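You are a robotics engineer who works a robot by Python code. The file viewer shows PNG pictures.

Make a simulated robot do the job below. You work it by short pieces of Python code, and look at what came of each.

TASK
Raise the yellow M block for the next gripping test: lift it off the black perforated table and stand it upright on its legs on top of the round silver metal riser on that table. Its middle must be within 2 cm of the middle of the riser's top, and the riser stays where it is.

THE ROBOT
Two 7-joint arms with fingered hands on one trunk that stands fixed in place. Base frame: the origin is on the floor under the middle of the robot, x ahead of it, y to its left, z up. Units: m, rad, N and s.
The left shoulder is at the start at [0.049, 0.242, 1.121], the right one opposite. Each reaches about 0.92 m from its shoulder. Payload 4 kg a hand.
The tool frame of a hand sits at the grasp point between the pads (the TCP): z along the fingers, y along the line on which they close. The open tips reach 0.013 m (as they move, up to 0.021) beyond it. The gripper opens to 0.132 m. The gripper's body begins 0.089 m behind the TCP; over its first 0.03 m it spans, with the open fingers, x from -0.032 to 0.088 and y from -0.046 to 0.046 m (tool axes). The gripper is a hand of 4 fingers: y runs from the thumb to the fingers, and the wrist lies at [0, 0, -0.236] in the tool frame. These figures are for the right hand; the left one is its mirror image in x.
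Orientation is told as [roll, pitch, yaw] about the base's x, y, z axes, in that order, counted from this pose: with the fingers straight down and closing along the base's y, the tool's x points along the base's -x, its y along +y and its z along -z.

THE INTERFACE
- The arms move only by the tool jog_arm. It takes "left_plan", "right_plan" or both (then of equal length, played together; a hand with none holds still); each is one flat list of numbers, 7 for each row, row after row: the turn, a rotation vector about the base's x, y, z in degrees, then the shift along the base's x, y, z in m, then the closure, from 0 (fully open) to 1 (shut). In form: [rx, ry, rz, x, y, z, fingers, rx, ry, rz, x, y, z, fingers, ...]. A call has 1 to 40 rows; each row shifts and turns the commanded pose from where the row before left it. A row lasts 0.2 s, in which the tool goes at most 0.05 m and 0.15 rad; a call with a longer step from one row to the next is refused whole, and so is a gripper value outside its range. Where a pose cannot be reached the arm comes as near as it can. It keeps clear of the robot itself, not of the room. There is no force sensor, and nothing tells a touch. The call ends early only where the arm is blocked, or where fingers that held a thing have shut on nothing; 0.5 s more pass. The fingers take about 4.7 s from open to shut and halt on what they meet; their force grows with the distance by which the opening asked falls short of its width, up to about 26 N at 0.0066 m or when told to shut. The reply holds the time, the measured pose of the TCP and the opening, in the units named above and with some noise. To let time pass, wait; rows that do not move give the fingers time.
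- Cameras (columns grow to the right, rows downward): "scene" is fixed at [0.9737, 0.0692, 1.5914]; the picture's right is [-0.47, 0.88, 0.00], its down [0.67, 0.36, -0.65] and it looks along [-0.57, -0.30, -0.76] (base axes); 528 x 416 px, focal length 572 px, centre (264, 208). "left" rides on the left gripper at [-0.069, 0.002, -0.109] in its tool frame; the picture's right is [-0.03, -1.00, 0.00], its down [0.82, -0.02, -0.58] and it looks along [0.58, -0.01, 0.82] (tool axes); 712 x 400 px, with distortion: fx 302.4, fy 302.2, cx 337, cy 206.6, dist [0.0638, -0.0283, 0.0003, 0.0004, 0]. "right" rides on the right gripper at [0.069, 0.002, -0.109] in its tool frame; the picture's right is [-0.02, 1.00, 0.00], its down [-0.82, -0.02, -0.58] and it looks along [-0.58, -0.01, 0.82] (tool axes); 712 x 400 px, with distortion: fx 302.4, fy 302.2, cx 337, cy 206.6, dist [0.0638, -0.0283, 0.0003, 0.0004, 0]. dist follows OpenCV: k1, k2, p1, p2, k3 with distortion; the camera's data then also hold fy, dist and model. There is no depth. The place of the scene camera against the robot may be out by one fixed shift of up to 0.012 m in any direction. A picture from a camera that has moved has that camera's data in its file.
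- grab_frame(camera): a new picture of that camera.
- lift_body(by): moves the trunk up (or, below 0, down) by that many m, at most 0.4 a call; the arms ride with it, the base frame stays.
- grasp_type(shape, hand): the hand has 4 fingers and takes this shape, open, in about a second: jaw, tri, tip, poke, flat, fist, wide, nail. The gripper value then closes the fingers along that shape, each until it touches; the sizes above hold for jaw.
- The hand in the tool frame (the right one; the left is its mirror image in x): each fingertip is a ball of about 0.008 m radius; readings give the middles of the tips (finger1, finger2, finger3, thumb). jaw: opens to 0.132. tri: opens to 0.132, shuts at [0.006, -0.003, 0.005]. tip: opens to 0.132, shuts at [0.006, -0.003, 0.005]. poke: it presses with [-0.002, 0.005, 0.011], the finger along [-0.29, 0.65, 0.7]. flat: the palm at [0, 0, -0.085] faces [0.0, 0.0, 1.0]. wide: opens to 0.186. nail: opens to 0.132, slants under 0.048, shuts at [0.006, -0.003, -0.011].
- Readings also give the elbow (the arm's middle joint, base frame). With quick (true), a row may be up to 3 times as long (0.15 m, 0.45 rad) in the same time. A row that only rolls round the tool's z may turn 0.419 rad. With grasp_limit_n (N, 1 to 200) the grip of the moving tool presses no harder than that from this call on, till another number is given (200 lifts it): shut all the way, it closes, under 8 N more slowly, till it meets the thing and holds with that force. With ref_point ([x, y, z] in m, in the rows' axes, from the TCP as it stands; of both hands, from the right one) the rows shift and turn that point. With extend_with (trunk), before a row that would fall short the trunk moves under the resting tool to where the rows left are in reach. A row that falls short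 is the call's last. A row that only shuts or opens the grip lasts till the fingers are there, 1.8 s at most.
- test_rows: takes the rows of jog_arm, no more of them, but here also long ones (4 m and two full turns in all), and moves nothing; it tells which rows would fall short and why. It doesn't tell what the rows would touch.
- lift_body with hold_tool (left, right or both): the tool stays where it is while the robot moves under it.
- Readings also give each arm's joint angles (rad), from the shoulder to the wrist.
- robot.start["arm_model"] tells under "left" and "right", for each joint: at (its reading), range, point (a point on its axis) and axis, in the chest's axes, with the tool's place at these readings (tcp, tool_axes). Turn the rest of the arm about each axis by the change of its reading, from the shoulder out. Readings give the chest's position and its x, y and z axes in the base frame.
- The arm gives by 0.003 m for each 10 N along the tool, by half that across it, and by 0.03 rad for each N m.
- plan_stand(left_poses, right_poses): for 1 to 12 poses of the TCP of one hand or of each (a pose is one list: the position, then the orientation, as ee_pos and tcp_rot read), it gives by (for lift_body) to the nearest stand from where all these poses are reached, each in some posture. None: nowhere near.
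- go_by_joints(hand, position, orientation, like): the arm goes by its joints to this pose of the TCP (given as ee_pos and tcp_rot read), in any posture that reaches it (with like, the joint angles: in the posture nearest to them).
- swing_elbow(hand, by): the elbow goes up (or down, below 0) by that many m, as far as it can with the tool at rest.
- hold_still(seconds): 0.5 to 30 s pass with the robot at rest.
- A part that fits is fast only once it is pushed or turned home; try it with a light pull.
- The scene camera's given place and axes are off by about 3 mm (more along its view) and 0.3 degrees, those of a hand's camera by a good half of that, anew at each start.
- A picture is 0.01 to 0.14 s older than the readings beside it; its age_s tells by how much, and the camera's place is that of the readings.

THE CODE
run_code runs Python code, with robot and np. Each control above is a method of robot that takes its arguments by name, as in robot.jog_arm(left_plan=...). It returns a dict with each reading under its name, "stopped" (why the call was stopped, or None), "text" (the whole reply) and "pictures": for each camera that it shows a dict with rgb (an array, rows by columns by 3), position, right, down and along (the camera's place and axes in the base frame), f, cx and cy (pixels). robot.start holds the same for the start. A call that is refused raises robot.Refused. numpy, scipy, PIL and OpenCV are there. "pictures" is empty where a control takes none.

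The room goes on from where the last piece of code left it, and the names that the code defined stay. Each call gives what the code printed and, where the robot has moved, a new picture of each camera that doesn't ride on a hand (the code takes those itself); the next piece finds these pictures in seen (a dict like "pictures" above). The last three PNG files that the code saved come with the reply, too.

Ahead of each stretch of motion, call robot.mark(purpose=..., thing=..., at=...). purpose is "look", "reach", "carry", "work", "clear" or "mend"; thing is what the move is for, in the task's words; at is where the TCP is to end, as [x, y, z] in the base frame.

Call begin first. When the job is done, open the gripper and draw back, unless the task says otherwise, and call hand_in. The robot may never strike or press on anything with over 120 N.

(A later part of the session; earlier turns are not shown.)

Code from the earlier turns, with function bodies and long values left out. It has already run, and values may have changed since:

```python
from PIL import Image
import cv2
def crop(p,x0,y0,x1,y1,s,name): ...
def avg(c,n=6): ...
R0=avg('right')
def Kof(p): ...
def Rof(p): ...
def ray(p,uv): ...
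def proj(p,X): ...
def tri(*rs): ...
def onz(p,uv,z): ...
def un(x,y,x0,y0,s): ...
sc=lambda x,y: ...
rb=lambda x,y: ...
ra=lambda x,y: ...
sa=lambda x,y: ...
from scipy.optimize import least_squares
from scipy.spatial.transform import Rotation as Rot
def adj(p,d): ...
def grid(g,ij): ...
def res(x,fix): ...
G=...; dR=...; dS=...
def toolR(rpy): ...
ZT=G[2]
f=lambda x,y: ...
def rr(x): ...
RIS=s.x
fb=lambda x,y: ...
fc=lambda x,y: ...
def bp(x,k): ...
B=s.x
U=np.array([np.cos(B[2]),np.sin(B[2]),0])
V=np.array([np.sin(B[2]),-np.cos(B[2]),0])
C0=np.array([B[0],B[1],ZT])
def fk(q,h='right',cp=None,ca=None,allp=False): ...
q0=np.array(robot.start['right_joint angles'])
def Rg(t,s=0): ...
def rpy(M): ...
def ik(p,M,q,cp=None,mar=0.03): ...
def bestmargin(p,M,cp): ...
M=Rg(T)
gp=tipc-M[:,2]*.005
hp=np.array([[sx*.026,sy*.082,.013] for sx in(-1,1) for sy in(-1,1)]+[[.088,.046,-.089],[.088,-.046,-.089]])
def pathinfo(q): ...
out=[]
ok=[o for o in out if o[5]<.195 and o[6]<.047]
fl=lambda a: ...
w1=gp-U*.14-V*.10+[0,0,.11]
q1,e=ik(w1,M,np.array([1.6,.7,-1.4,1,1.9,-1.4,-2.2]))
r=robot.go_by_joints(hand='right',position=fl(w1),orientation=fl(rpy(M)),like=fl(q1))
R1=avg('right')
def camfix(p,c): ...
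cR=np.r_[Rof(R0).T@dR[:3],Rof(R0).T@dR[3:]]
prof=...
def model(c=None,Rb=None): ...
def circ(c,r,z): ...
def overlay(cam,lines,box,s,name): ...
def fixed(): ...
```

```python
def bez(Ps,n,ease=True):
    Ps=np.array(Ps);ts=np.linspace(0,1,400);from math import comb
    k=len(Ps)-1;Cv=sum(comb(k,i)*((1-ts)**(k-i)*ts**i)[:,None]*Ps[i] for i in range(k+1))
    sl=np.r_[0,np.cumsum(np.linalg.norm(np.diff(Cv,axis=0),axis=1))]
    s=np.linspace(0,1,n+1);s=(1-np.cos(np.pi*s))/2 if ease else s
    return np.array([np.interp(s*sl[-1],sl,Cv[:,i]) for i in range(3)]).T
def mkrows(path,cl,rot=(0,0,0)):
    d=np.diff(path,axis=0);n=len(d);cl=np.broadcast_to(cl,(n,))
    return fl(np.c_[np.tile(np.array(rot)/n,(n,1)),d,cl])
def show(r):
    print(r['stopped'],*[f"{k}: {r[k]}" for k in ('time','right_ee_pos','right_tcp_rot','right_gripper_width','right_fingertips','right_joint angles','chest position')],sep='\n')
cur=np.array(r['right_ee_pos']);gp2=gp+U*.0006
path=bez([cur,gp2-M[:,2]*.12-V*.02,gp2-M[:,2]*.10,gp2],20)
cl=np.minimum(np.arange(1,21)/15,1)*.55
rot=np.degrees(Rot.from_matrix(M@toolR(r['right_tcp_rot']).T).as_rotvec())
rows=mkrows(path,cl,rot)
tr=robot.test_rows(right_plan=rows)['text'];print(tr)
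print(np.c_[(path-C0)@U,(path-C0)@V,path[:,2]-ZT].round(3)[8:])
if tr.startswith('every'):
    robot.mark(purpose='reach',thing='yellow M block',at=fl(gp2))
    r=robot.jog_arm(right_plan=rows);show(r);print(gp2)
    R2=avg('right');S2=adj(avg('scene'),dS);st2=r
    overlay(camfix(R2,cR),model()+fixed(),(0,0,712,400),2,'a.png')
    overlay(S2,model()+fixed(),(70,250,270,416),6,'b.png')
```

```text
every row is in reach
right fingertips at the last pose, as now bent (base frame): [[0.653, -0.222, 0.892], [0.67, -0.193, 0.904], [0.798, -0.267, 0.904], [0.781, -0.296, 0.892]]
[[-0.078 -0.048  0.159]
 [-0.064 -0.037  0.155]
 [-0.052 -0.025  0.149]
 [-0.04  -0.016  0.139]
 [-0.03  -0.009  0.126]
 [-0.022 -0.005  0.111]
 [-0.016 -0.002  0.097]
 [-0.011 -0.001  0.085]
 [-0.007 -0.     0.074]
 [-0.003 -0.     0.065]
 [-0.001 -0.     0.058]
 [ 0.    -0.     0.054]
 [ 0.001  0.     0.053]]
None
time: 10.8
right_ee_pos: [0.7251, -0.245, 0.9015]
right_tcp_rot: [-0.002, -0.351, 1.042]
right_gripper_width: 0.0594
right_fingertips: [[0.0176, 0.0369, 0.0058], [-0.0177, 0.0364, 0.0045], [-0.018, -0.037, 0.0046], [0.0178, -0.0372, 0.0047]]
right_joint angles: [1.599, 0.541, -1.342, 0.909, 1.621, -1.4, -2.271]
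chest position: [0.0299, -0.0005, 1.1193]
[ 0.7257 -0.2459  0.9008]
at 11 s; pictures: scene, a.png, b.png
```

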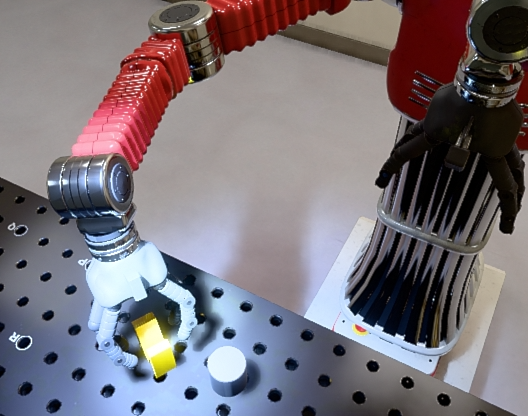

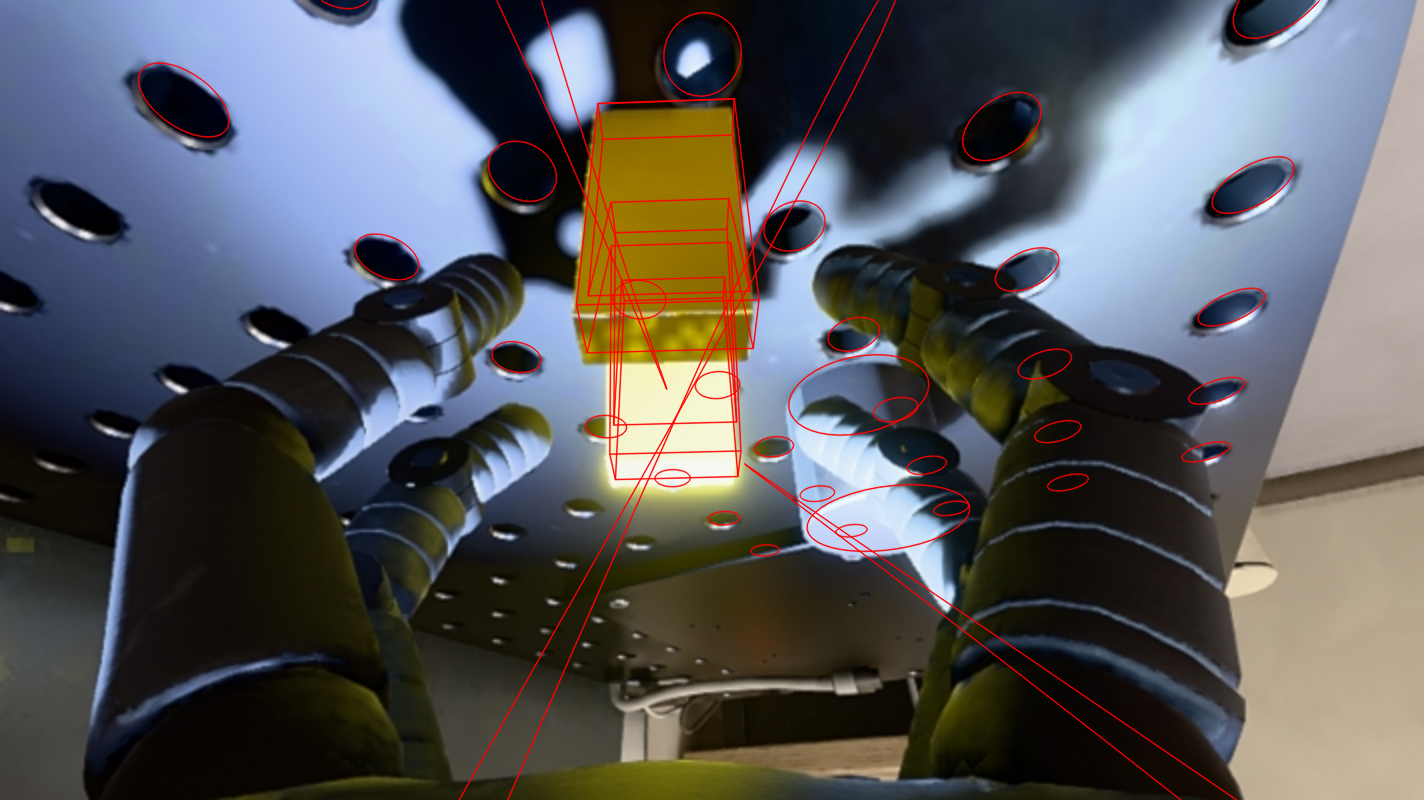

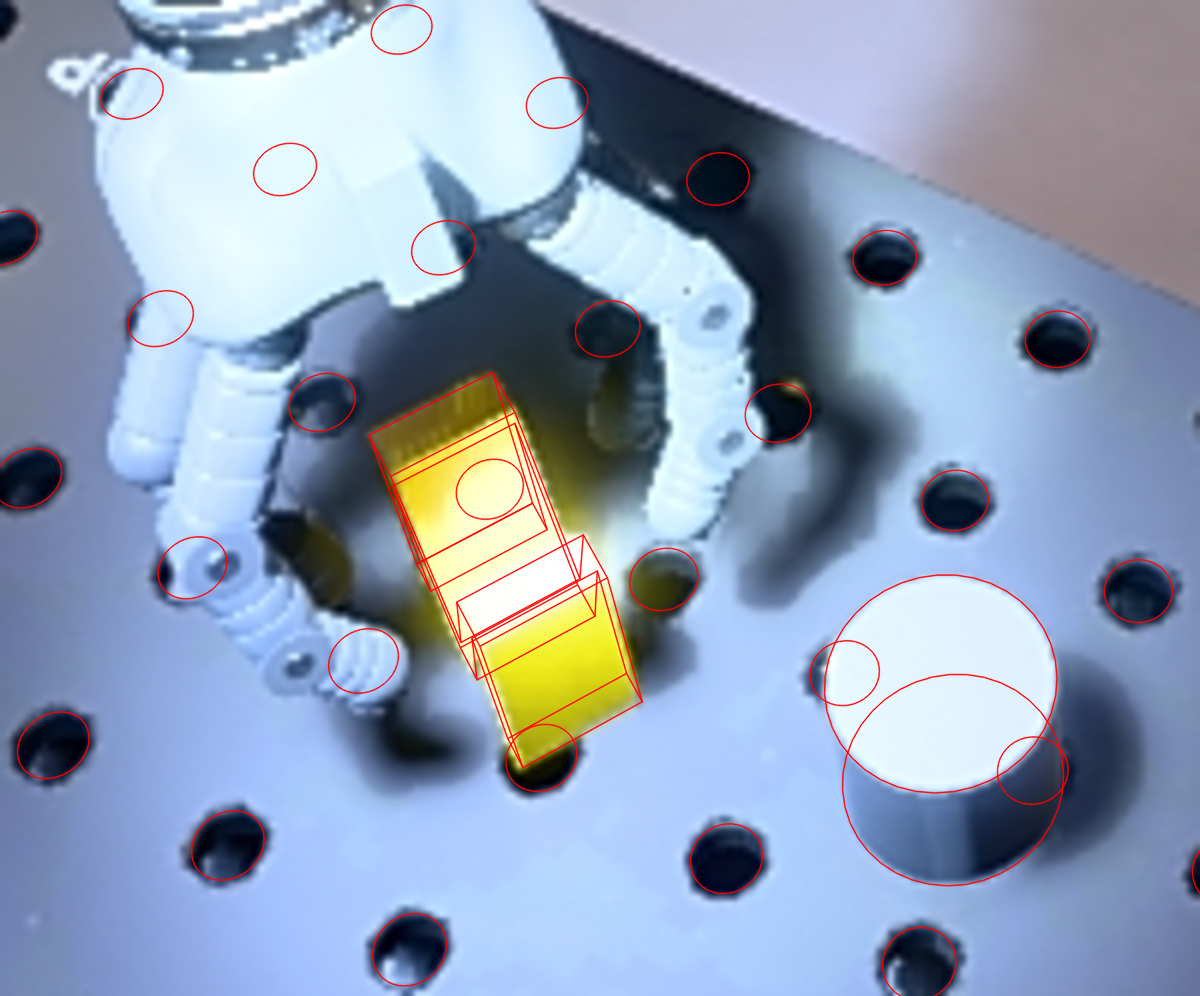

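```python
def tips(r): return np.array(r['right_ee_pos'])+np.array(r['right_fingertips'])@toolR(r['right_tcp_rot']).T
def balls(cam,Ts,rad=.008):
    L=[]
    for X in Ts:
        d=X-cam['position'];d/=np.linalg.norm(d);a=np.cross(d,[0,0,1]);a/=np.linalg.norm(a);b=np.cross(d,a);t=np.linspace(0,2*np.pi,30)
        L.append(X+rad*(np.outer(np.cos(t),a)+np.outer(np.sin(t),b)))
    return L
Ts=tips(st2);print((np.c_[(Ts-C0)@U,(Ts-C0)@V,Ts[:,2]-ZT]*1000).round(1))
c=camfix(R2,cR)
overlay(c,model()+balls(c,Ts),(210,30,460,260),5,'a.png')
overlay(S2,balls(S2,Ts),(100,295,205,385),10,'b.png')
crop(R2,210,30,460,260,5,'c.png')
```

```text
[[-13.  -37.9  41.8]
 [ 19.7 -37.3  55.2]
 [ 19.6  36.1  55.3]
 [-13.9  36.2  42.9]]
at 11 s; pictures: a.png, b.png, c.png
```

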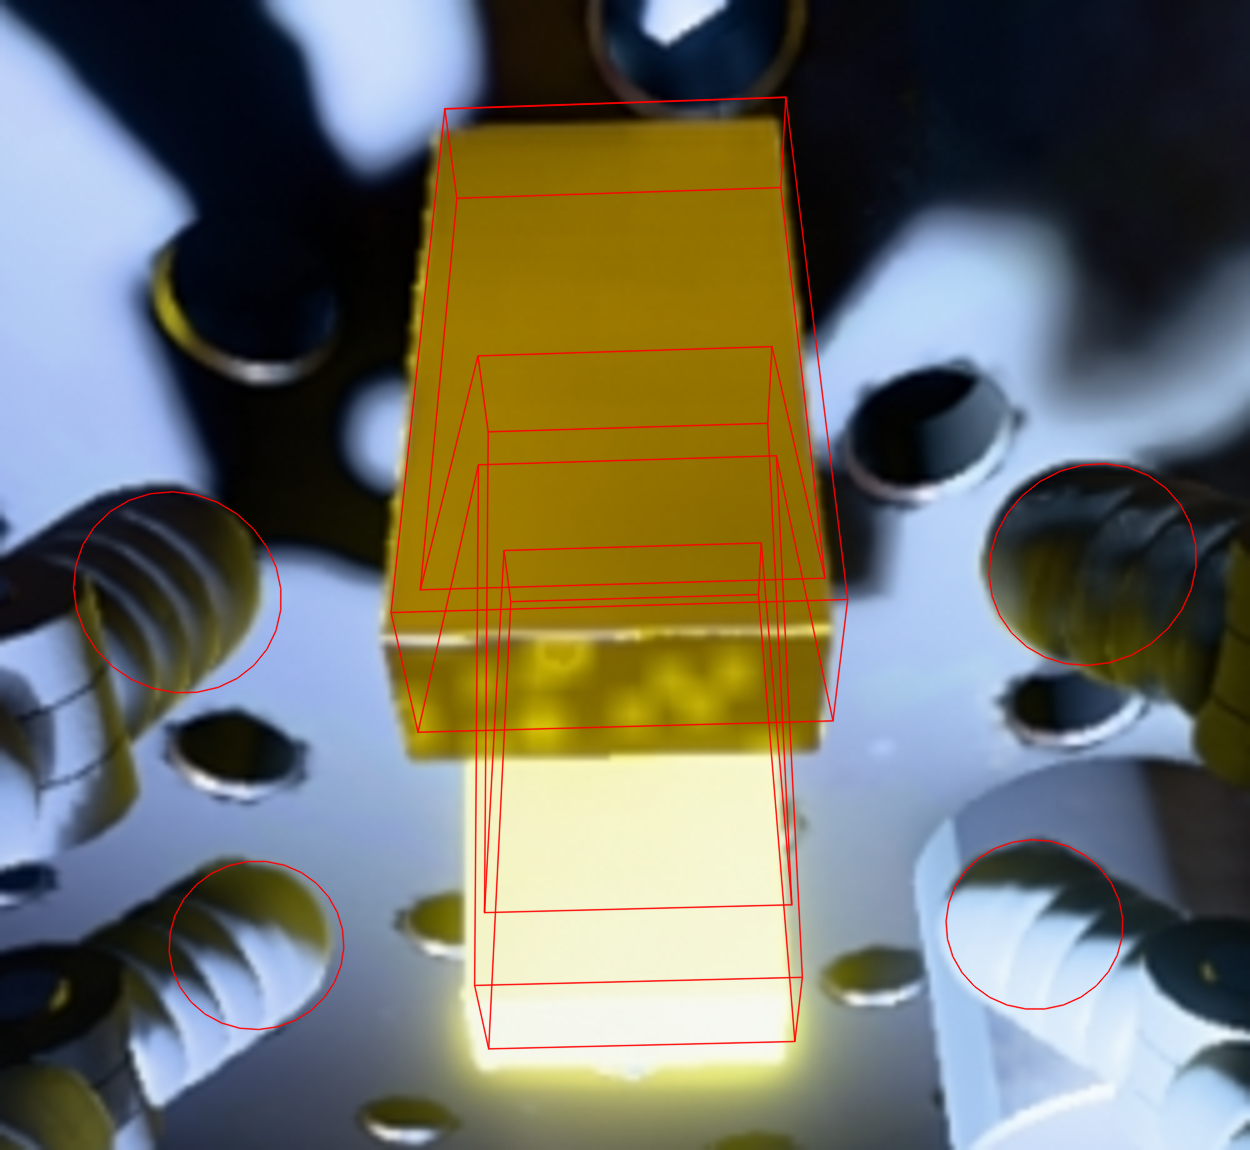

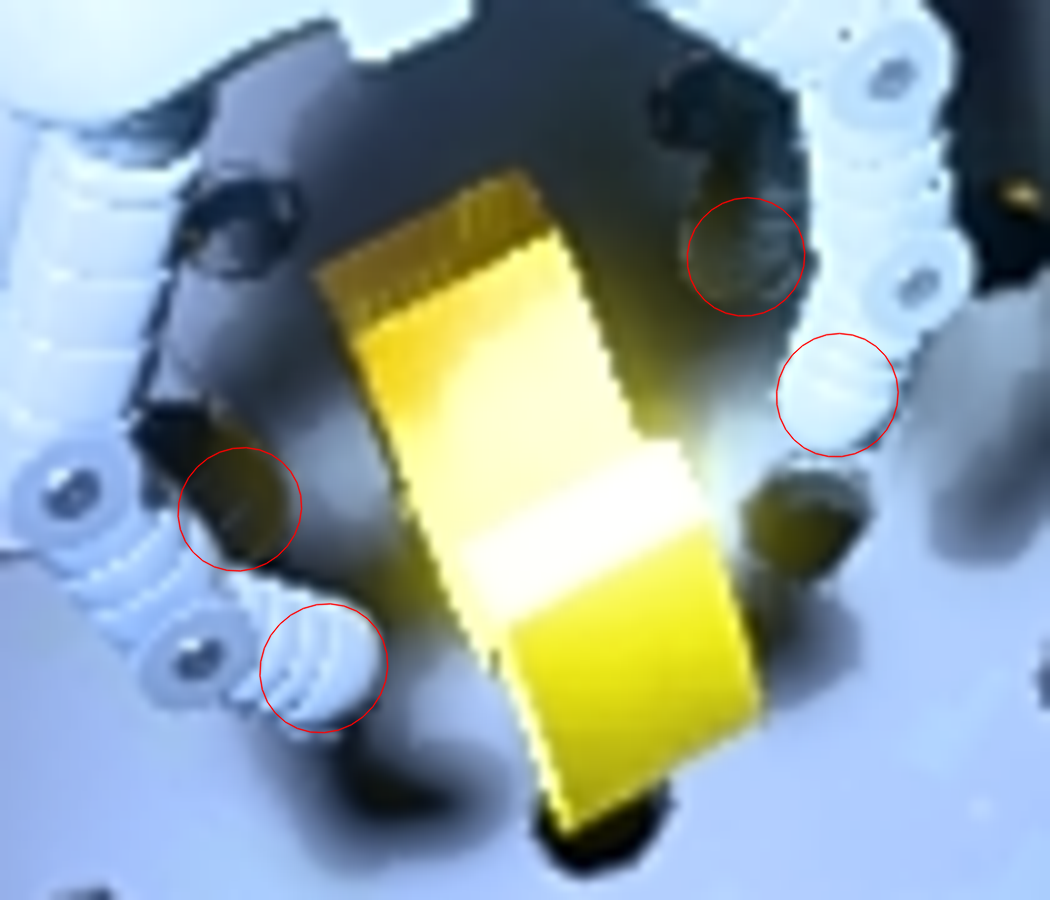

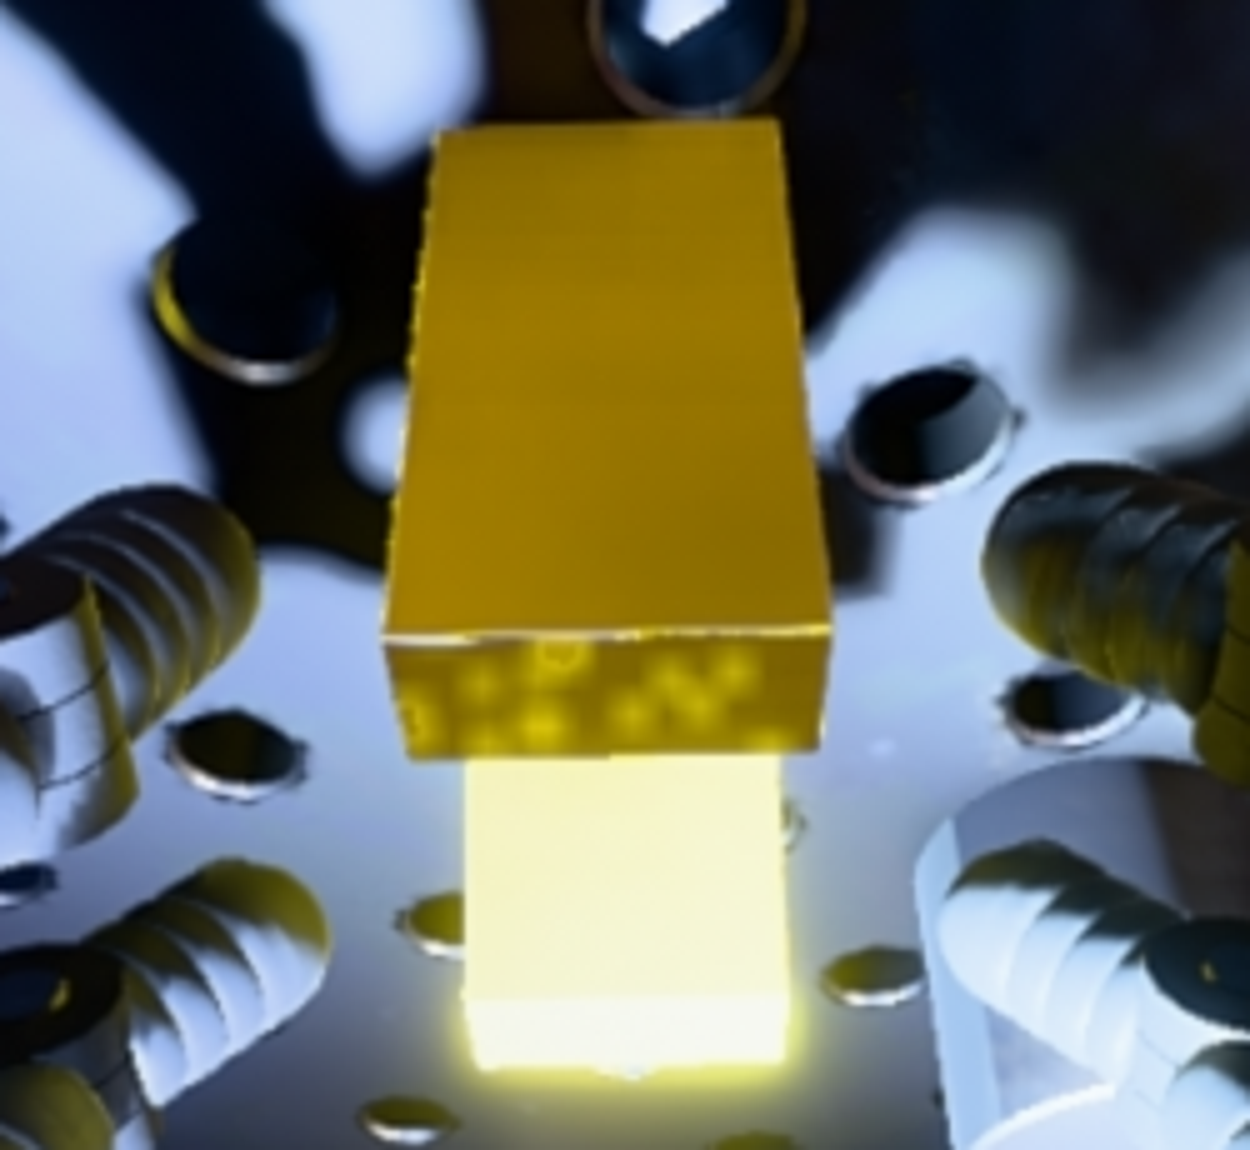

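```python
robot.mark(purpose='reach',thing='yellow M block',at=fl(gp2))
r=robot.jog_arm(right_plan=[0,0,0,0,0,0,1.0],grasp_limit_n=15);show(r);st3=r
R3=avg('right');S3=adj(avg('scene'),dS)
crop(R3,210,30,460,260,5,'a.png')
overlay(S3,model()+fixed()[:2],(90,280,270,416),7,'b.png')
```

```text
None
time: 12.6
right_ee_pos: [0.7252, -0.2451, 0.9015]
right_tcp_rot: [-0.002, -0.351, 1.042]
right_gripper_width: 0.0274
right_fingertips: [[0.0178, 0.0199, 0.0044], [-0.018, 0.0195, 0.0034], [-0.0172, -0.0199, 0.0048], [0.0181, -0.0197, 0.0054]]
right_joint angles: [1.599, 0.541, -1.342, 0.909, 1.621, -1.4, -2.271]
chest position: [0.03, -0.0006, 1.1193]
at 13 s; pictures: scene, a.png, b.png
```

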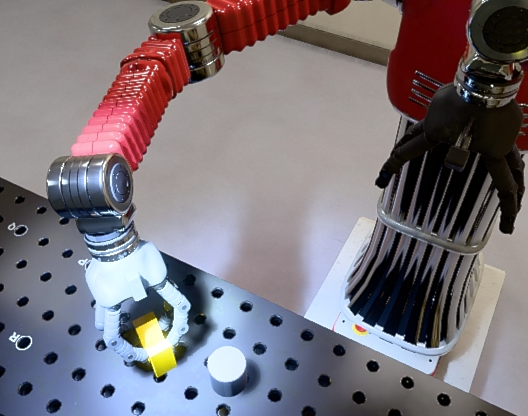

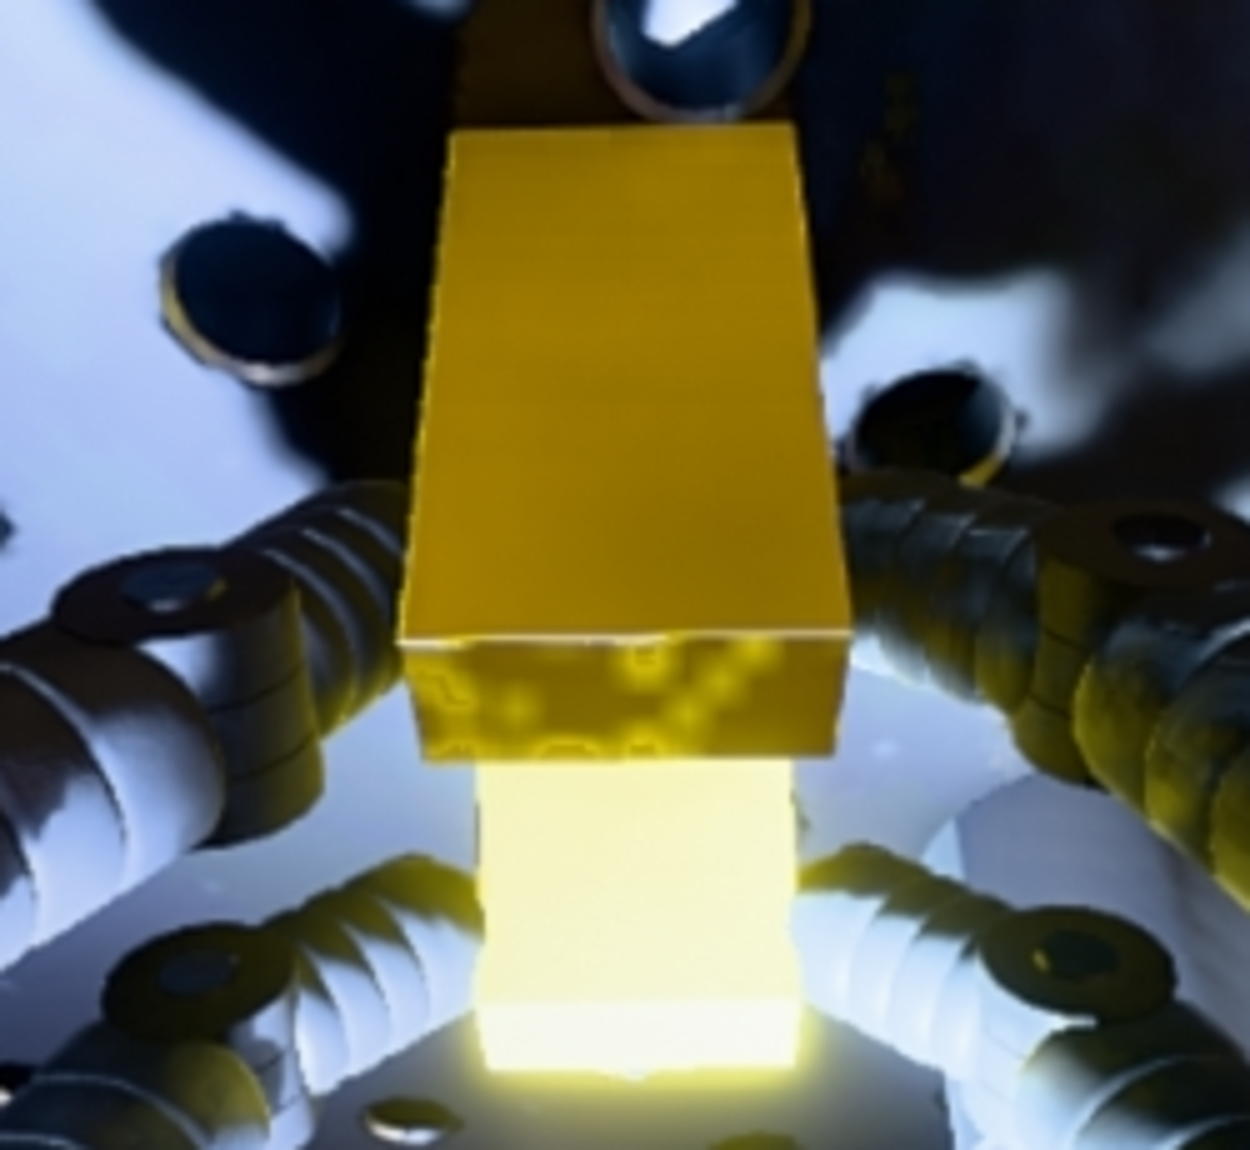

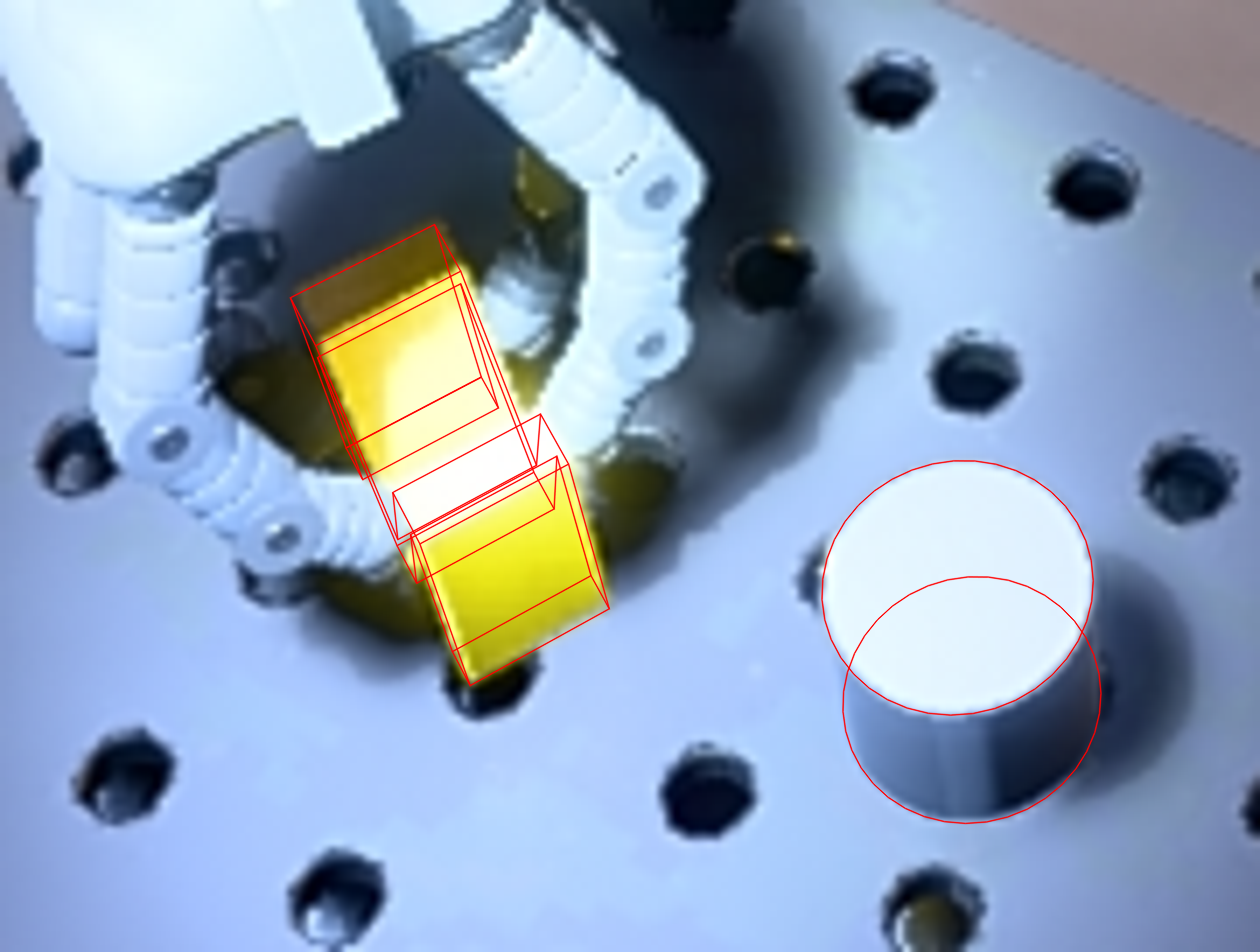

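```python
g3=np.array(st3['right_ee_pos']);Cg=C0-V*.0007
D=np.array([RIS[0]-Cg[0],RIS[1]-Cg[1],RIS[3]-ZT]);place=g3+D;print(D,place)
end=place+[0,0,.008]
path=bez([g3,g3+[0,0,.07],g3+[0,0,.11],end+[0,0,.045],end],16)
print((path-g3).round(3))
rows=mkrows(path,1.0)
tr=robot.test_rows(right_plan=rows)['text'];print(tr)
if tr.startswith('every'):
    robot.mark(purpose='carry',thing='yellow M block',at=fl(place))
    r=robot.jog_arm(right_plan=rows);show(r);st4=r;print(end)
    R4=avg('right');S4=adj(avg('scene'),dS)
    def held(r):
        dRm=toolR(r['right_tcp_rot'])@toolR(st3['right_tcp_rot']).T
        return np.array(r['right_ee_pos'])+dRm@(Cg-g3),dRm@np.array([U,V,[0,0,1]]).T
    print(held(r))
    crop(R4,210,30,460,260,5,'a.png')
    overlay(S4,model(*held(r))+fixed()[:2],(165,295,275,410),10,'b.png')
    crop(S4,165,295,275,410,10,'c.png')
```

```text
[-0.0153  0.1052  0.0496] [ 0.7099 -0.1399  0.9511]
[[ 0.     0.     0.   ]
 [-0.     0.     0.002]
 [-0.     0.     0.007]
 [-0.     0.     0.016]
 [-0.     0.     0.028]
 [-0.     0.002  0.042]
 [-0.001  0.006  0.058]
 [-0.002  0.014  0.074]
 [-0.004  0.028  0.086]
 [-0.007  0.046  0.091]
 [-0.009  0.063  0.091]
 [-0.012  0.079  0.087]
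 [-0.013  0.092  0.081]
 [-0.015  0.1    0.073]
 [-0.015  0.104  0.065]
 [-0.015  0.105  0.059]
 [-0.015  0.105  0.058]]
every row is in reach
right fingertips at the last pose, as now bent (base frame): [[0.684, -0.144, 0.95], [0.701, -0.115, 0.963], [0.736, -0.135, 0.962], [0.719, -0.164, 0.949]]
None
time: 16.2
right_ee_pos: [0.7114, -0.1393, 0.9599]
right_tcp_rot: [-0.002, -0.351, 1.044]
right_gripper_width: 0.0275
right_fingertips: [[0.0178, 0.0199, 0.0044], [-0.018, 0.0195, 0.0034], [-0.0172, -0.0199, 0.0048], [0.0184, -0.0199, 0.0048]]
right_joint angles: [1.681, 0.429, -1.356, 1.026, 1.609, -1.436, -2.023]
chest position: [0.0291, -0.0008, 1.123]
[ 0.7099 -0.1399  0.9591]
(array([ 0.7108, -0.1405,  0.9065]), array([[ 0.4993,  0.8664,  0.    ],
       [ 0.8664, -0.4993,  0.    ],
       [-0.    , -0.    ,  1.    ]]))
at 16 s; pictures: scene, a.png, b.png, c.png
```

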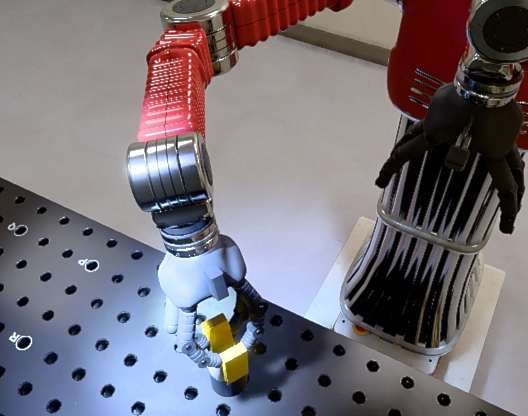

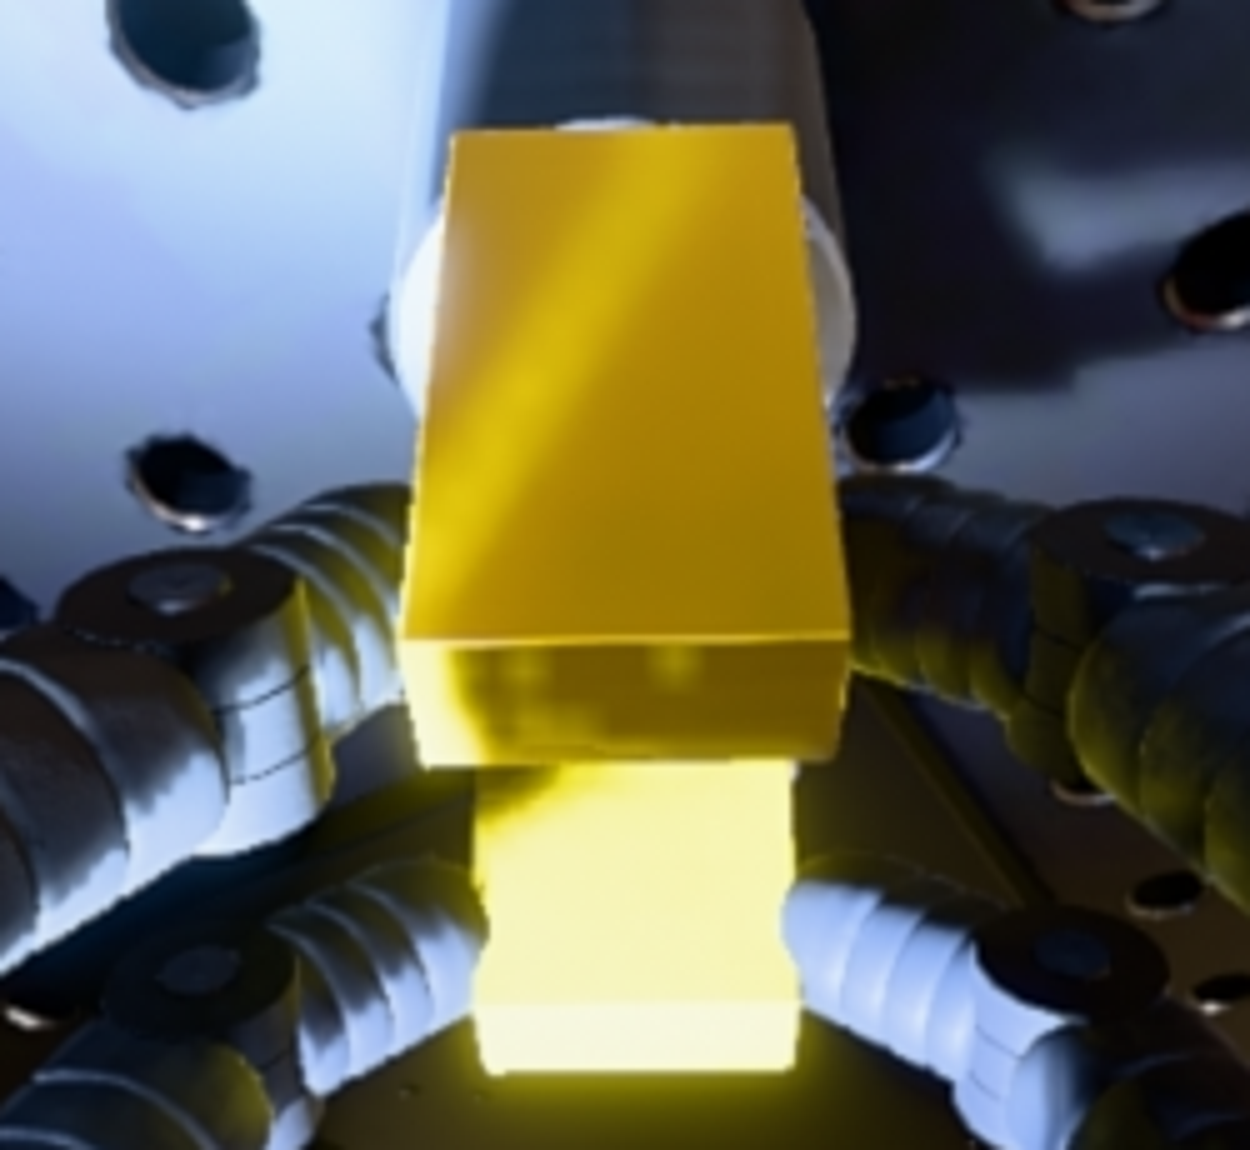

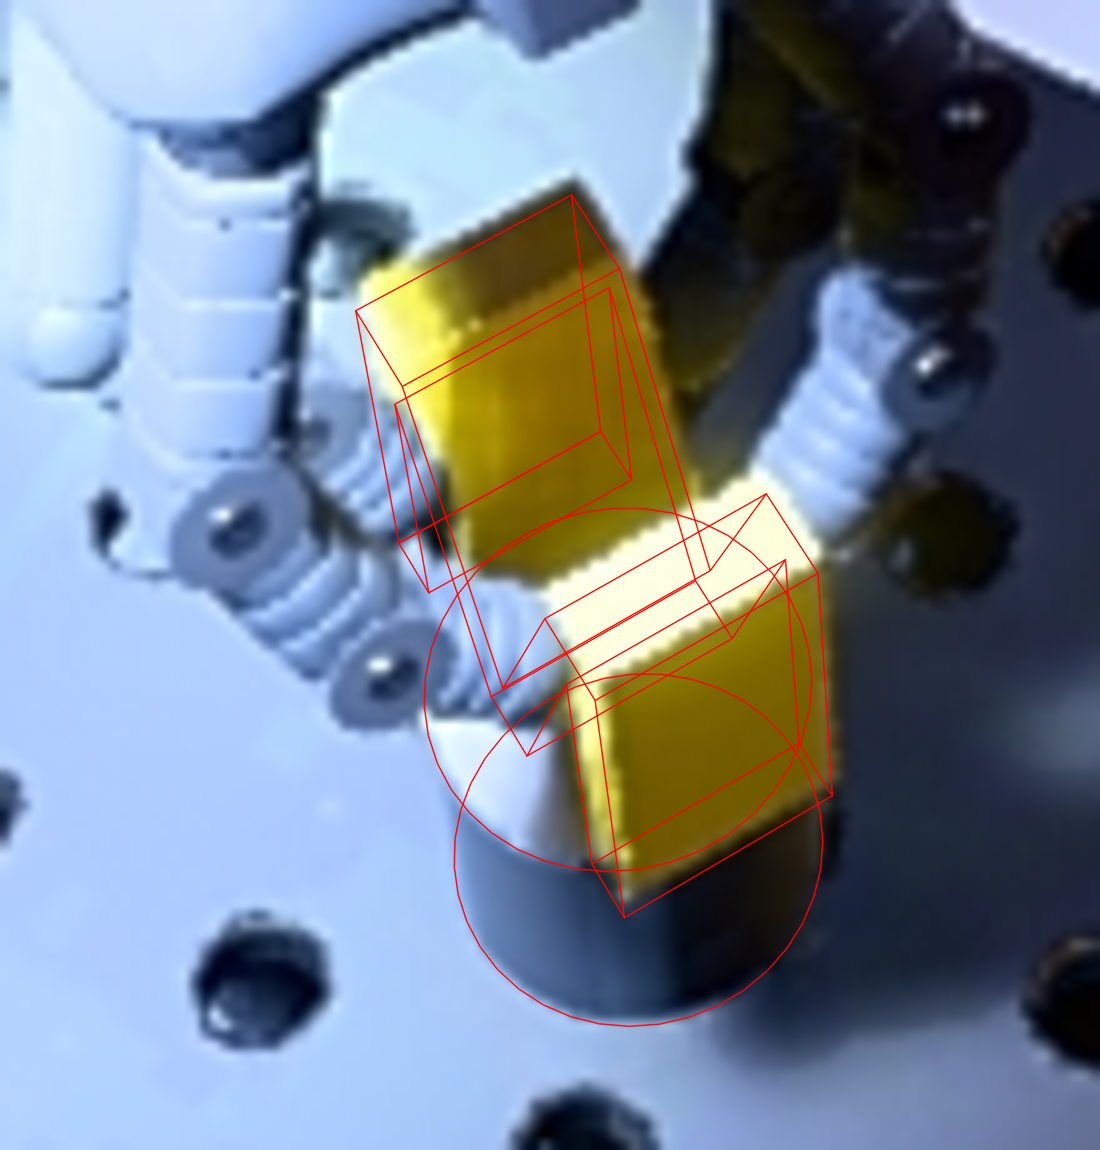

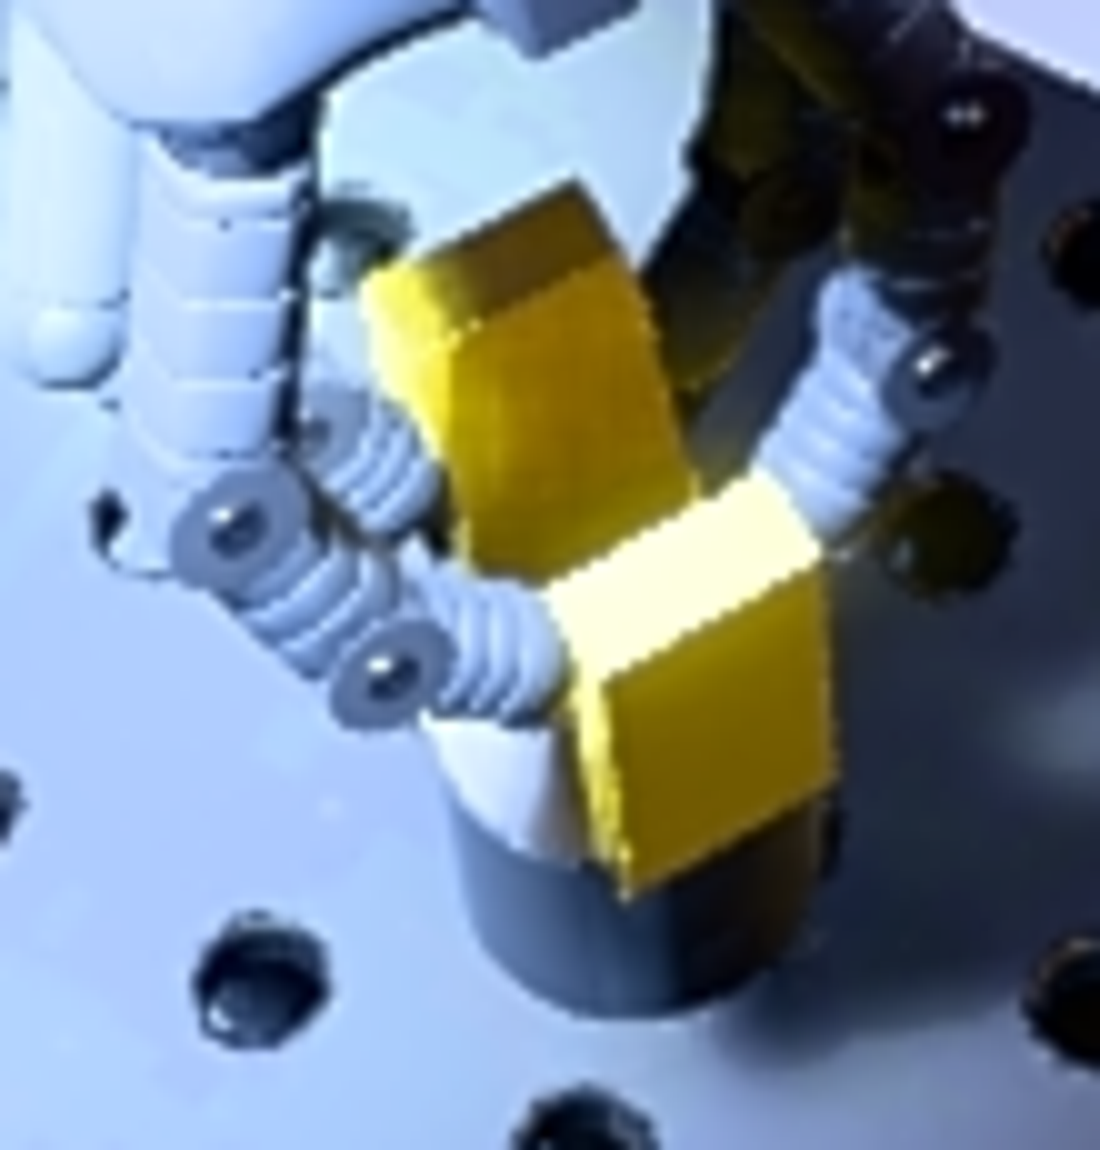

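```python
fs=lambda x,y:un(x,y,165,295,10); fh=lambda x,y:un(x,y,210,30,5)
so=[(fs(360,282),(-1,1,1)),(fs(577,175),(-1,-1,1)),(fs(603,682),(1,1,1)),(fs(825,552),(1,-1,1)),(fs(838,778),(1,-1,0)),(fs(630,900),(1,1,0))]
ho=[(fh(452,131),(-1,1,0)),(fh(793,123),(-1,-1,0)),(fh(402,641),(-1,1,1)),(fh(851,634),(-1,-1,1)),(fh(487,1073),(1,1,1)),(fh(793,1067),(1,-1,1))]
rim=[fh(*a) for a in[(560,126),(610,118),(655,124),(441,210),(412,255),(398,320),(403,375),(418,415),(806,200),(838,245),(856,310),(850,365),(833,405)]]
c4=camfix(R4,cR);c_,Rb=held(st4)
def corner(c,k,Rb): return c+Rb@[k[0]*B[3]/2,k[1]*B[4]/2,k[2]*B[5]]
def rs(x):
    cam=adj(c4,np.r_[x[3:6],0,0,0])
    o=[proj(S4,corner(x[:3],k,Rb))[0]-uv for uv,k in so]+[proj(cam,corner(x[:3],k,Rb))[0]-uv for uv,k in ho]
    o.append([(np.linalg.norm(onz(cam,u,RIS[3])[:2]-RIS[:2])-.025)*1800 for u in rim])
    return np.concatenate(o)
s=least_squares(rs,np.r_[c_,0,0,0]);off=s.x[:3]-[RIS[0],RIS[1],RIS[3]]
print(off*1000,off@U*1000,off@V*1000,s.x[3:]*1000,s.fun.round(1))
print([robot.grab_frame(camera='right').get('right_ee_pos') for i in range(2)])
Image.fromarray(R4['rgb']).resize((1424,800),Image.BICUBIC).save('a.png')
```

```text
[-0.4521  0.0332 10.5971] -0.1977942406910776 -0.40785154609109314 [-1.4484 -1.6141  0.8389] [-0.1  0.6 -0.3 -0.2 -0.4 -0.6 -0.5 -0.2 -0.4 -0.4 -0.2 -0.5 -0.1  0.8
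 -0.8  0.2 -0.6  0.7  0.1 -0.4  1.3 -0.6  0.9 -0.8  0.4  0.4 -0.4 -1.1
 -0.8 -0.8 -0.4 -0.  -0.5 -0.2 -0.2 -0.5 -1. ]
[None, None]
at 16 s; pictures: a.png
```

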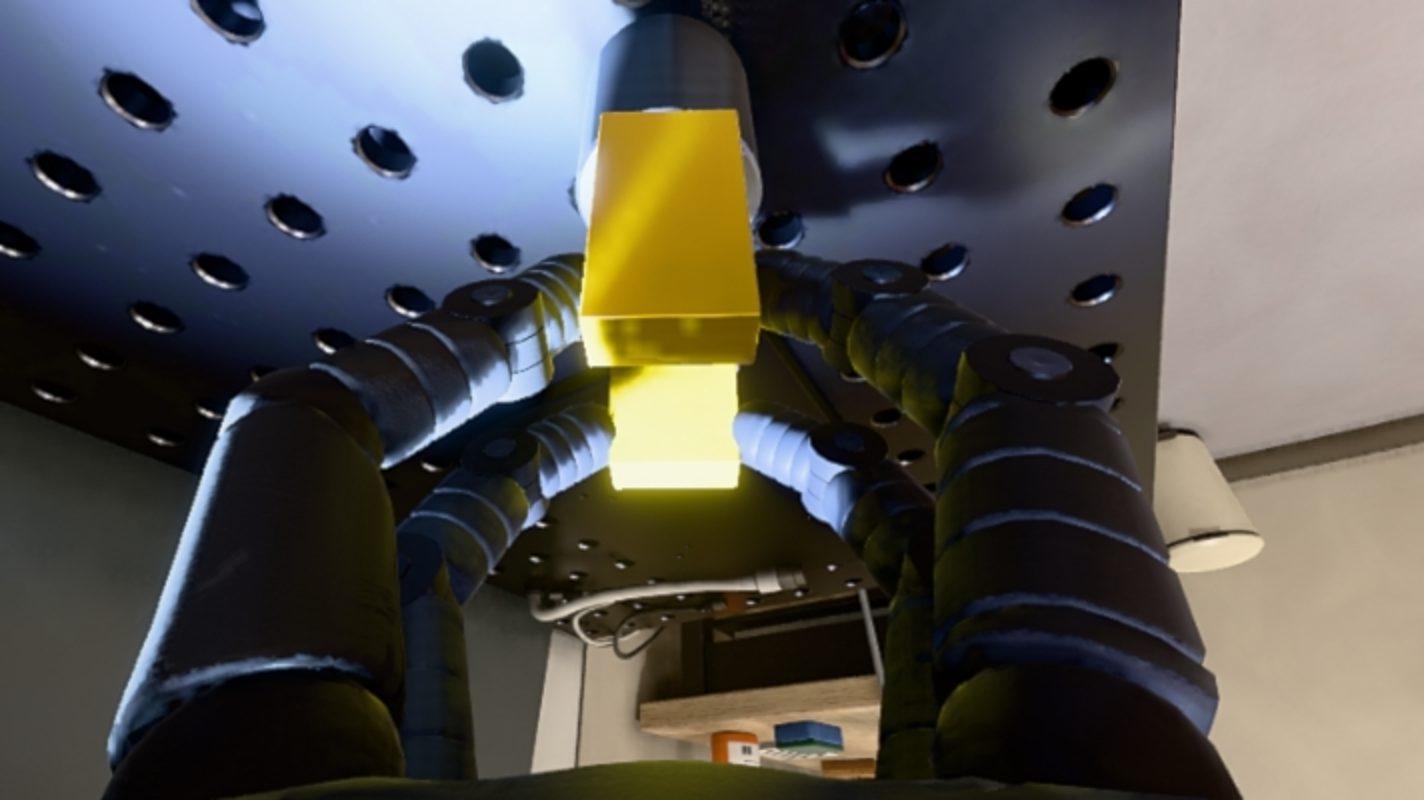

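```python
cur=np.array(st4['right_ee_pos']);end=cur+[.0002,0,-.0104]
robot.mark(purpose='carry',thing='yellow M block',at=fl(end))
r=robot.jog_arm(right_plan=mkrows(bez([cur,end],5),1.0));show(r);st5=r;print(end)
R5=avg('right');S5=adj(avg('scene'),dS)
crop(R5,210,30,460,260,5,'a.png')
CT=np.array([RIS[0],RIS[1],RIS[3]])
overlay(S5,model(CT)+fixed()[:2],(165,295,275,410),10,'b.png')
```

```text
None
time: 17.5
right_ee_pos: [0.7084, -0.1413, 0.9521]
right_tcp_rot: [-0.002, -0.351, 1.042]
right_gripper_width: 0.0275
right_fingertips: [[0.0178, 0.0199, 0.0044], [-0.018, 0.0195, 0.0034], [-0.0172, -0.0199, 0.0048], [0.0184, -0.0199, 0.0048]]
right_joint angles: [1.665, 0.438, -1.356, 1.038, 1.602, -1.424, -2.021]
chest position: [0.0288, -0.0008, 1.1231]
[ 0.7116 -0.1393  0.9495]
at 18 s; pictures: scene, a.png, b.png
```

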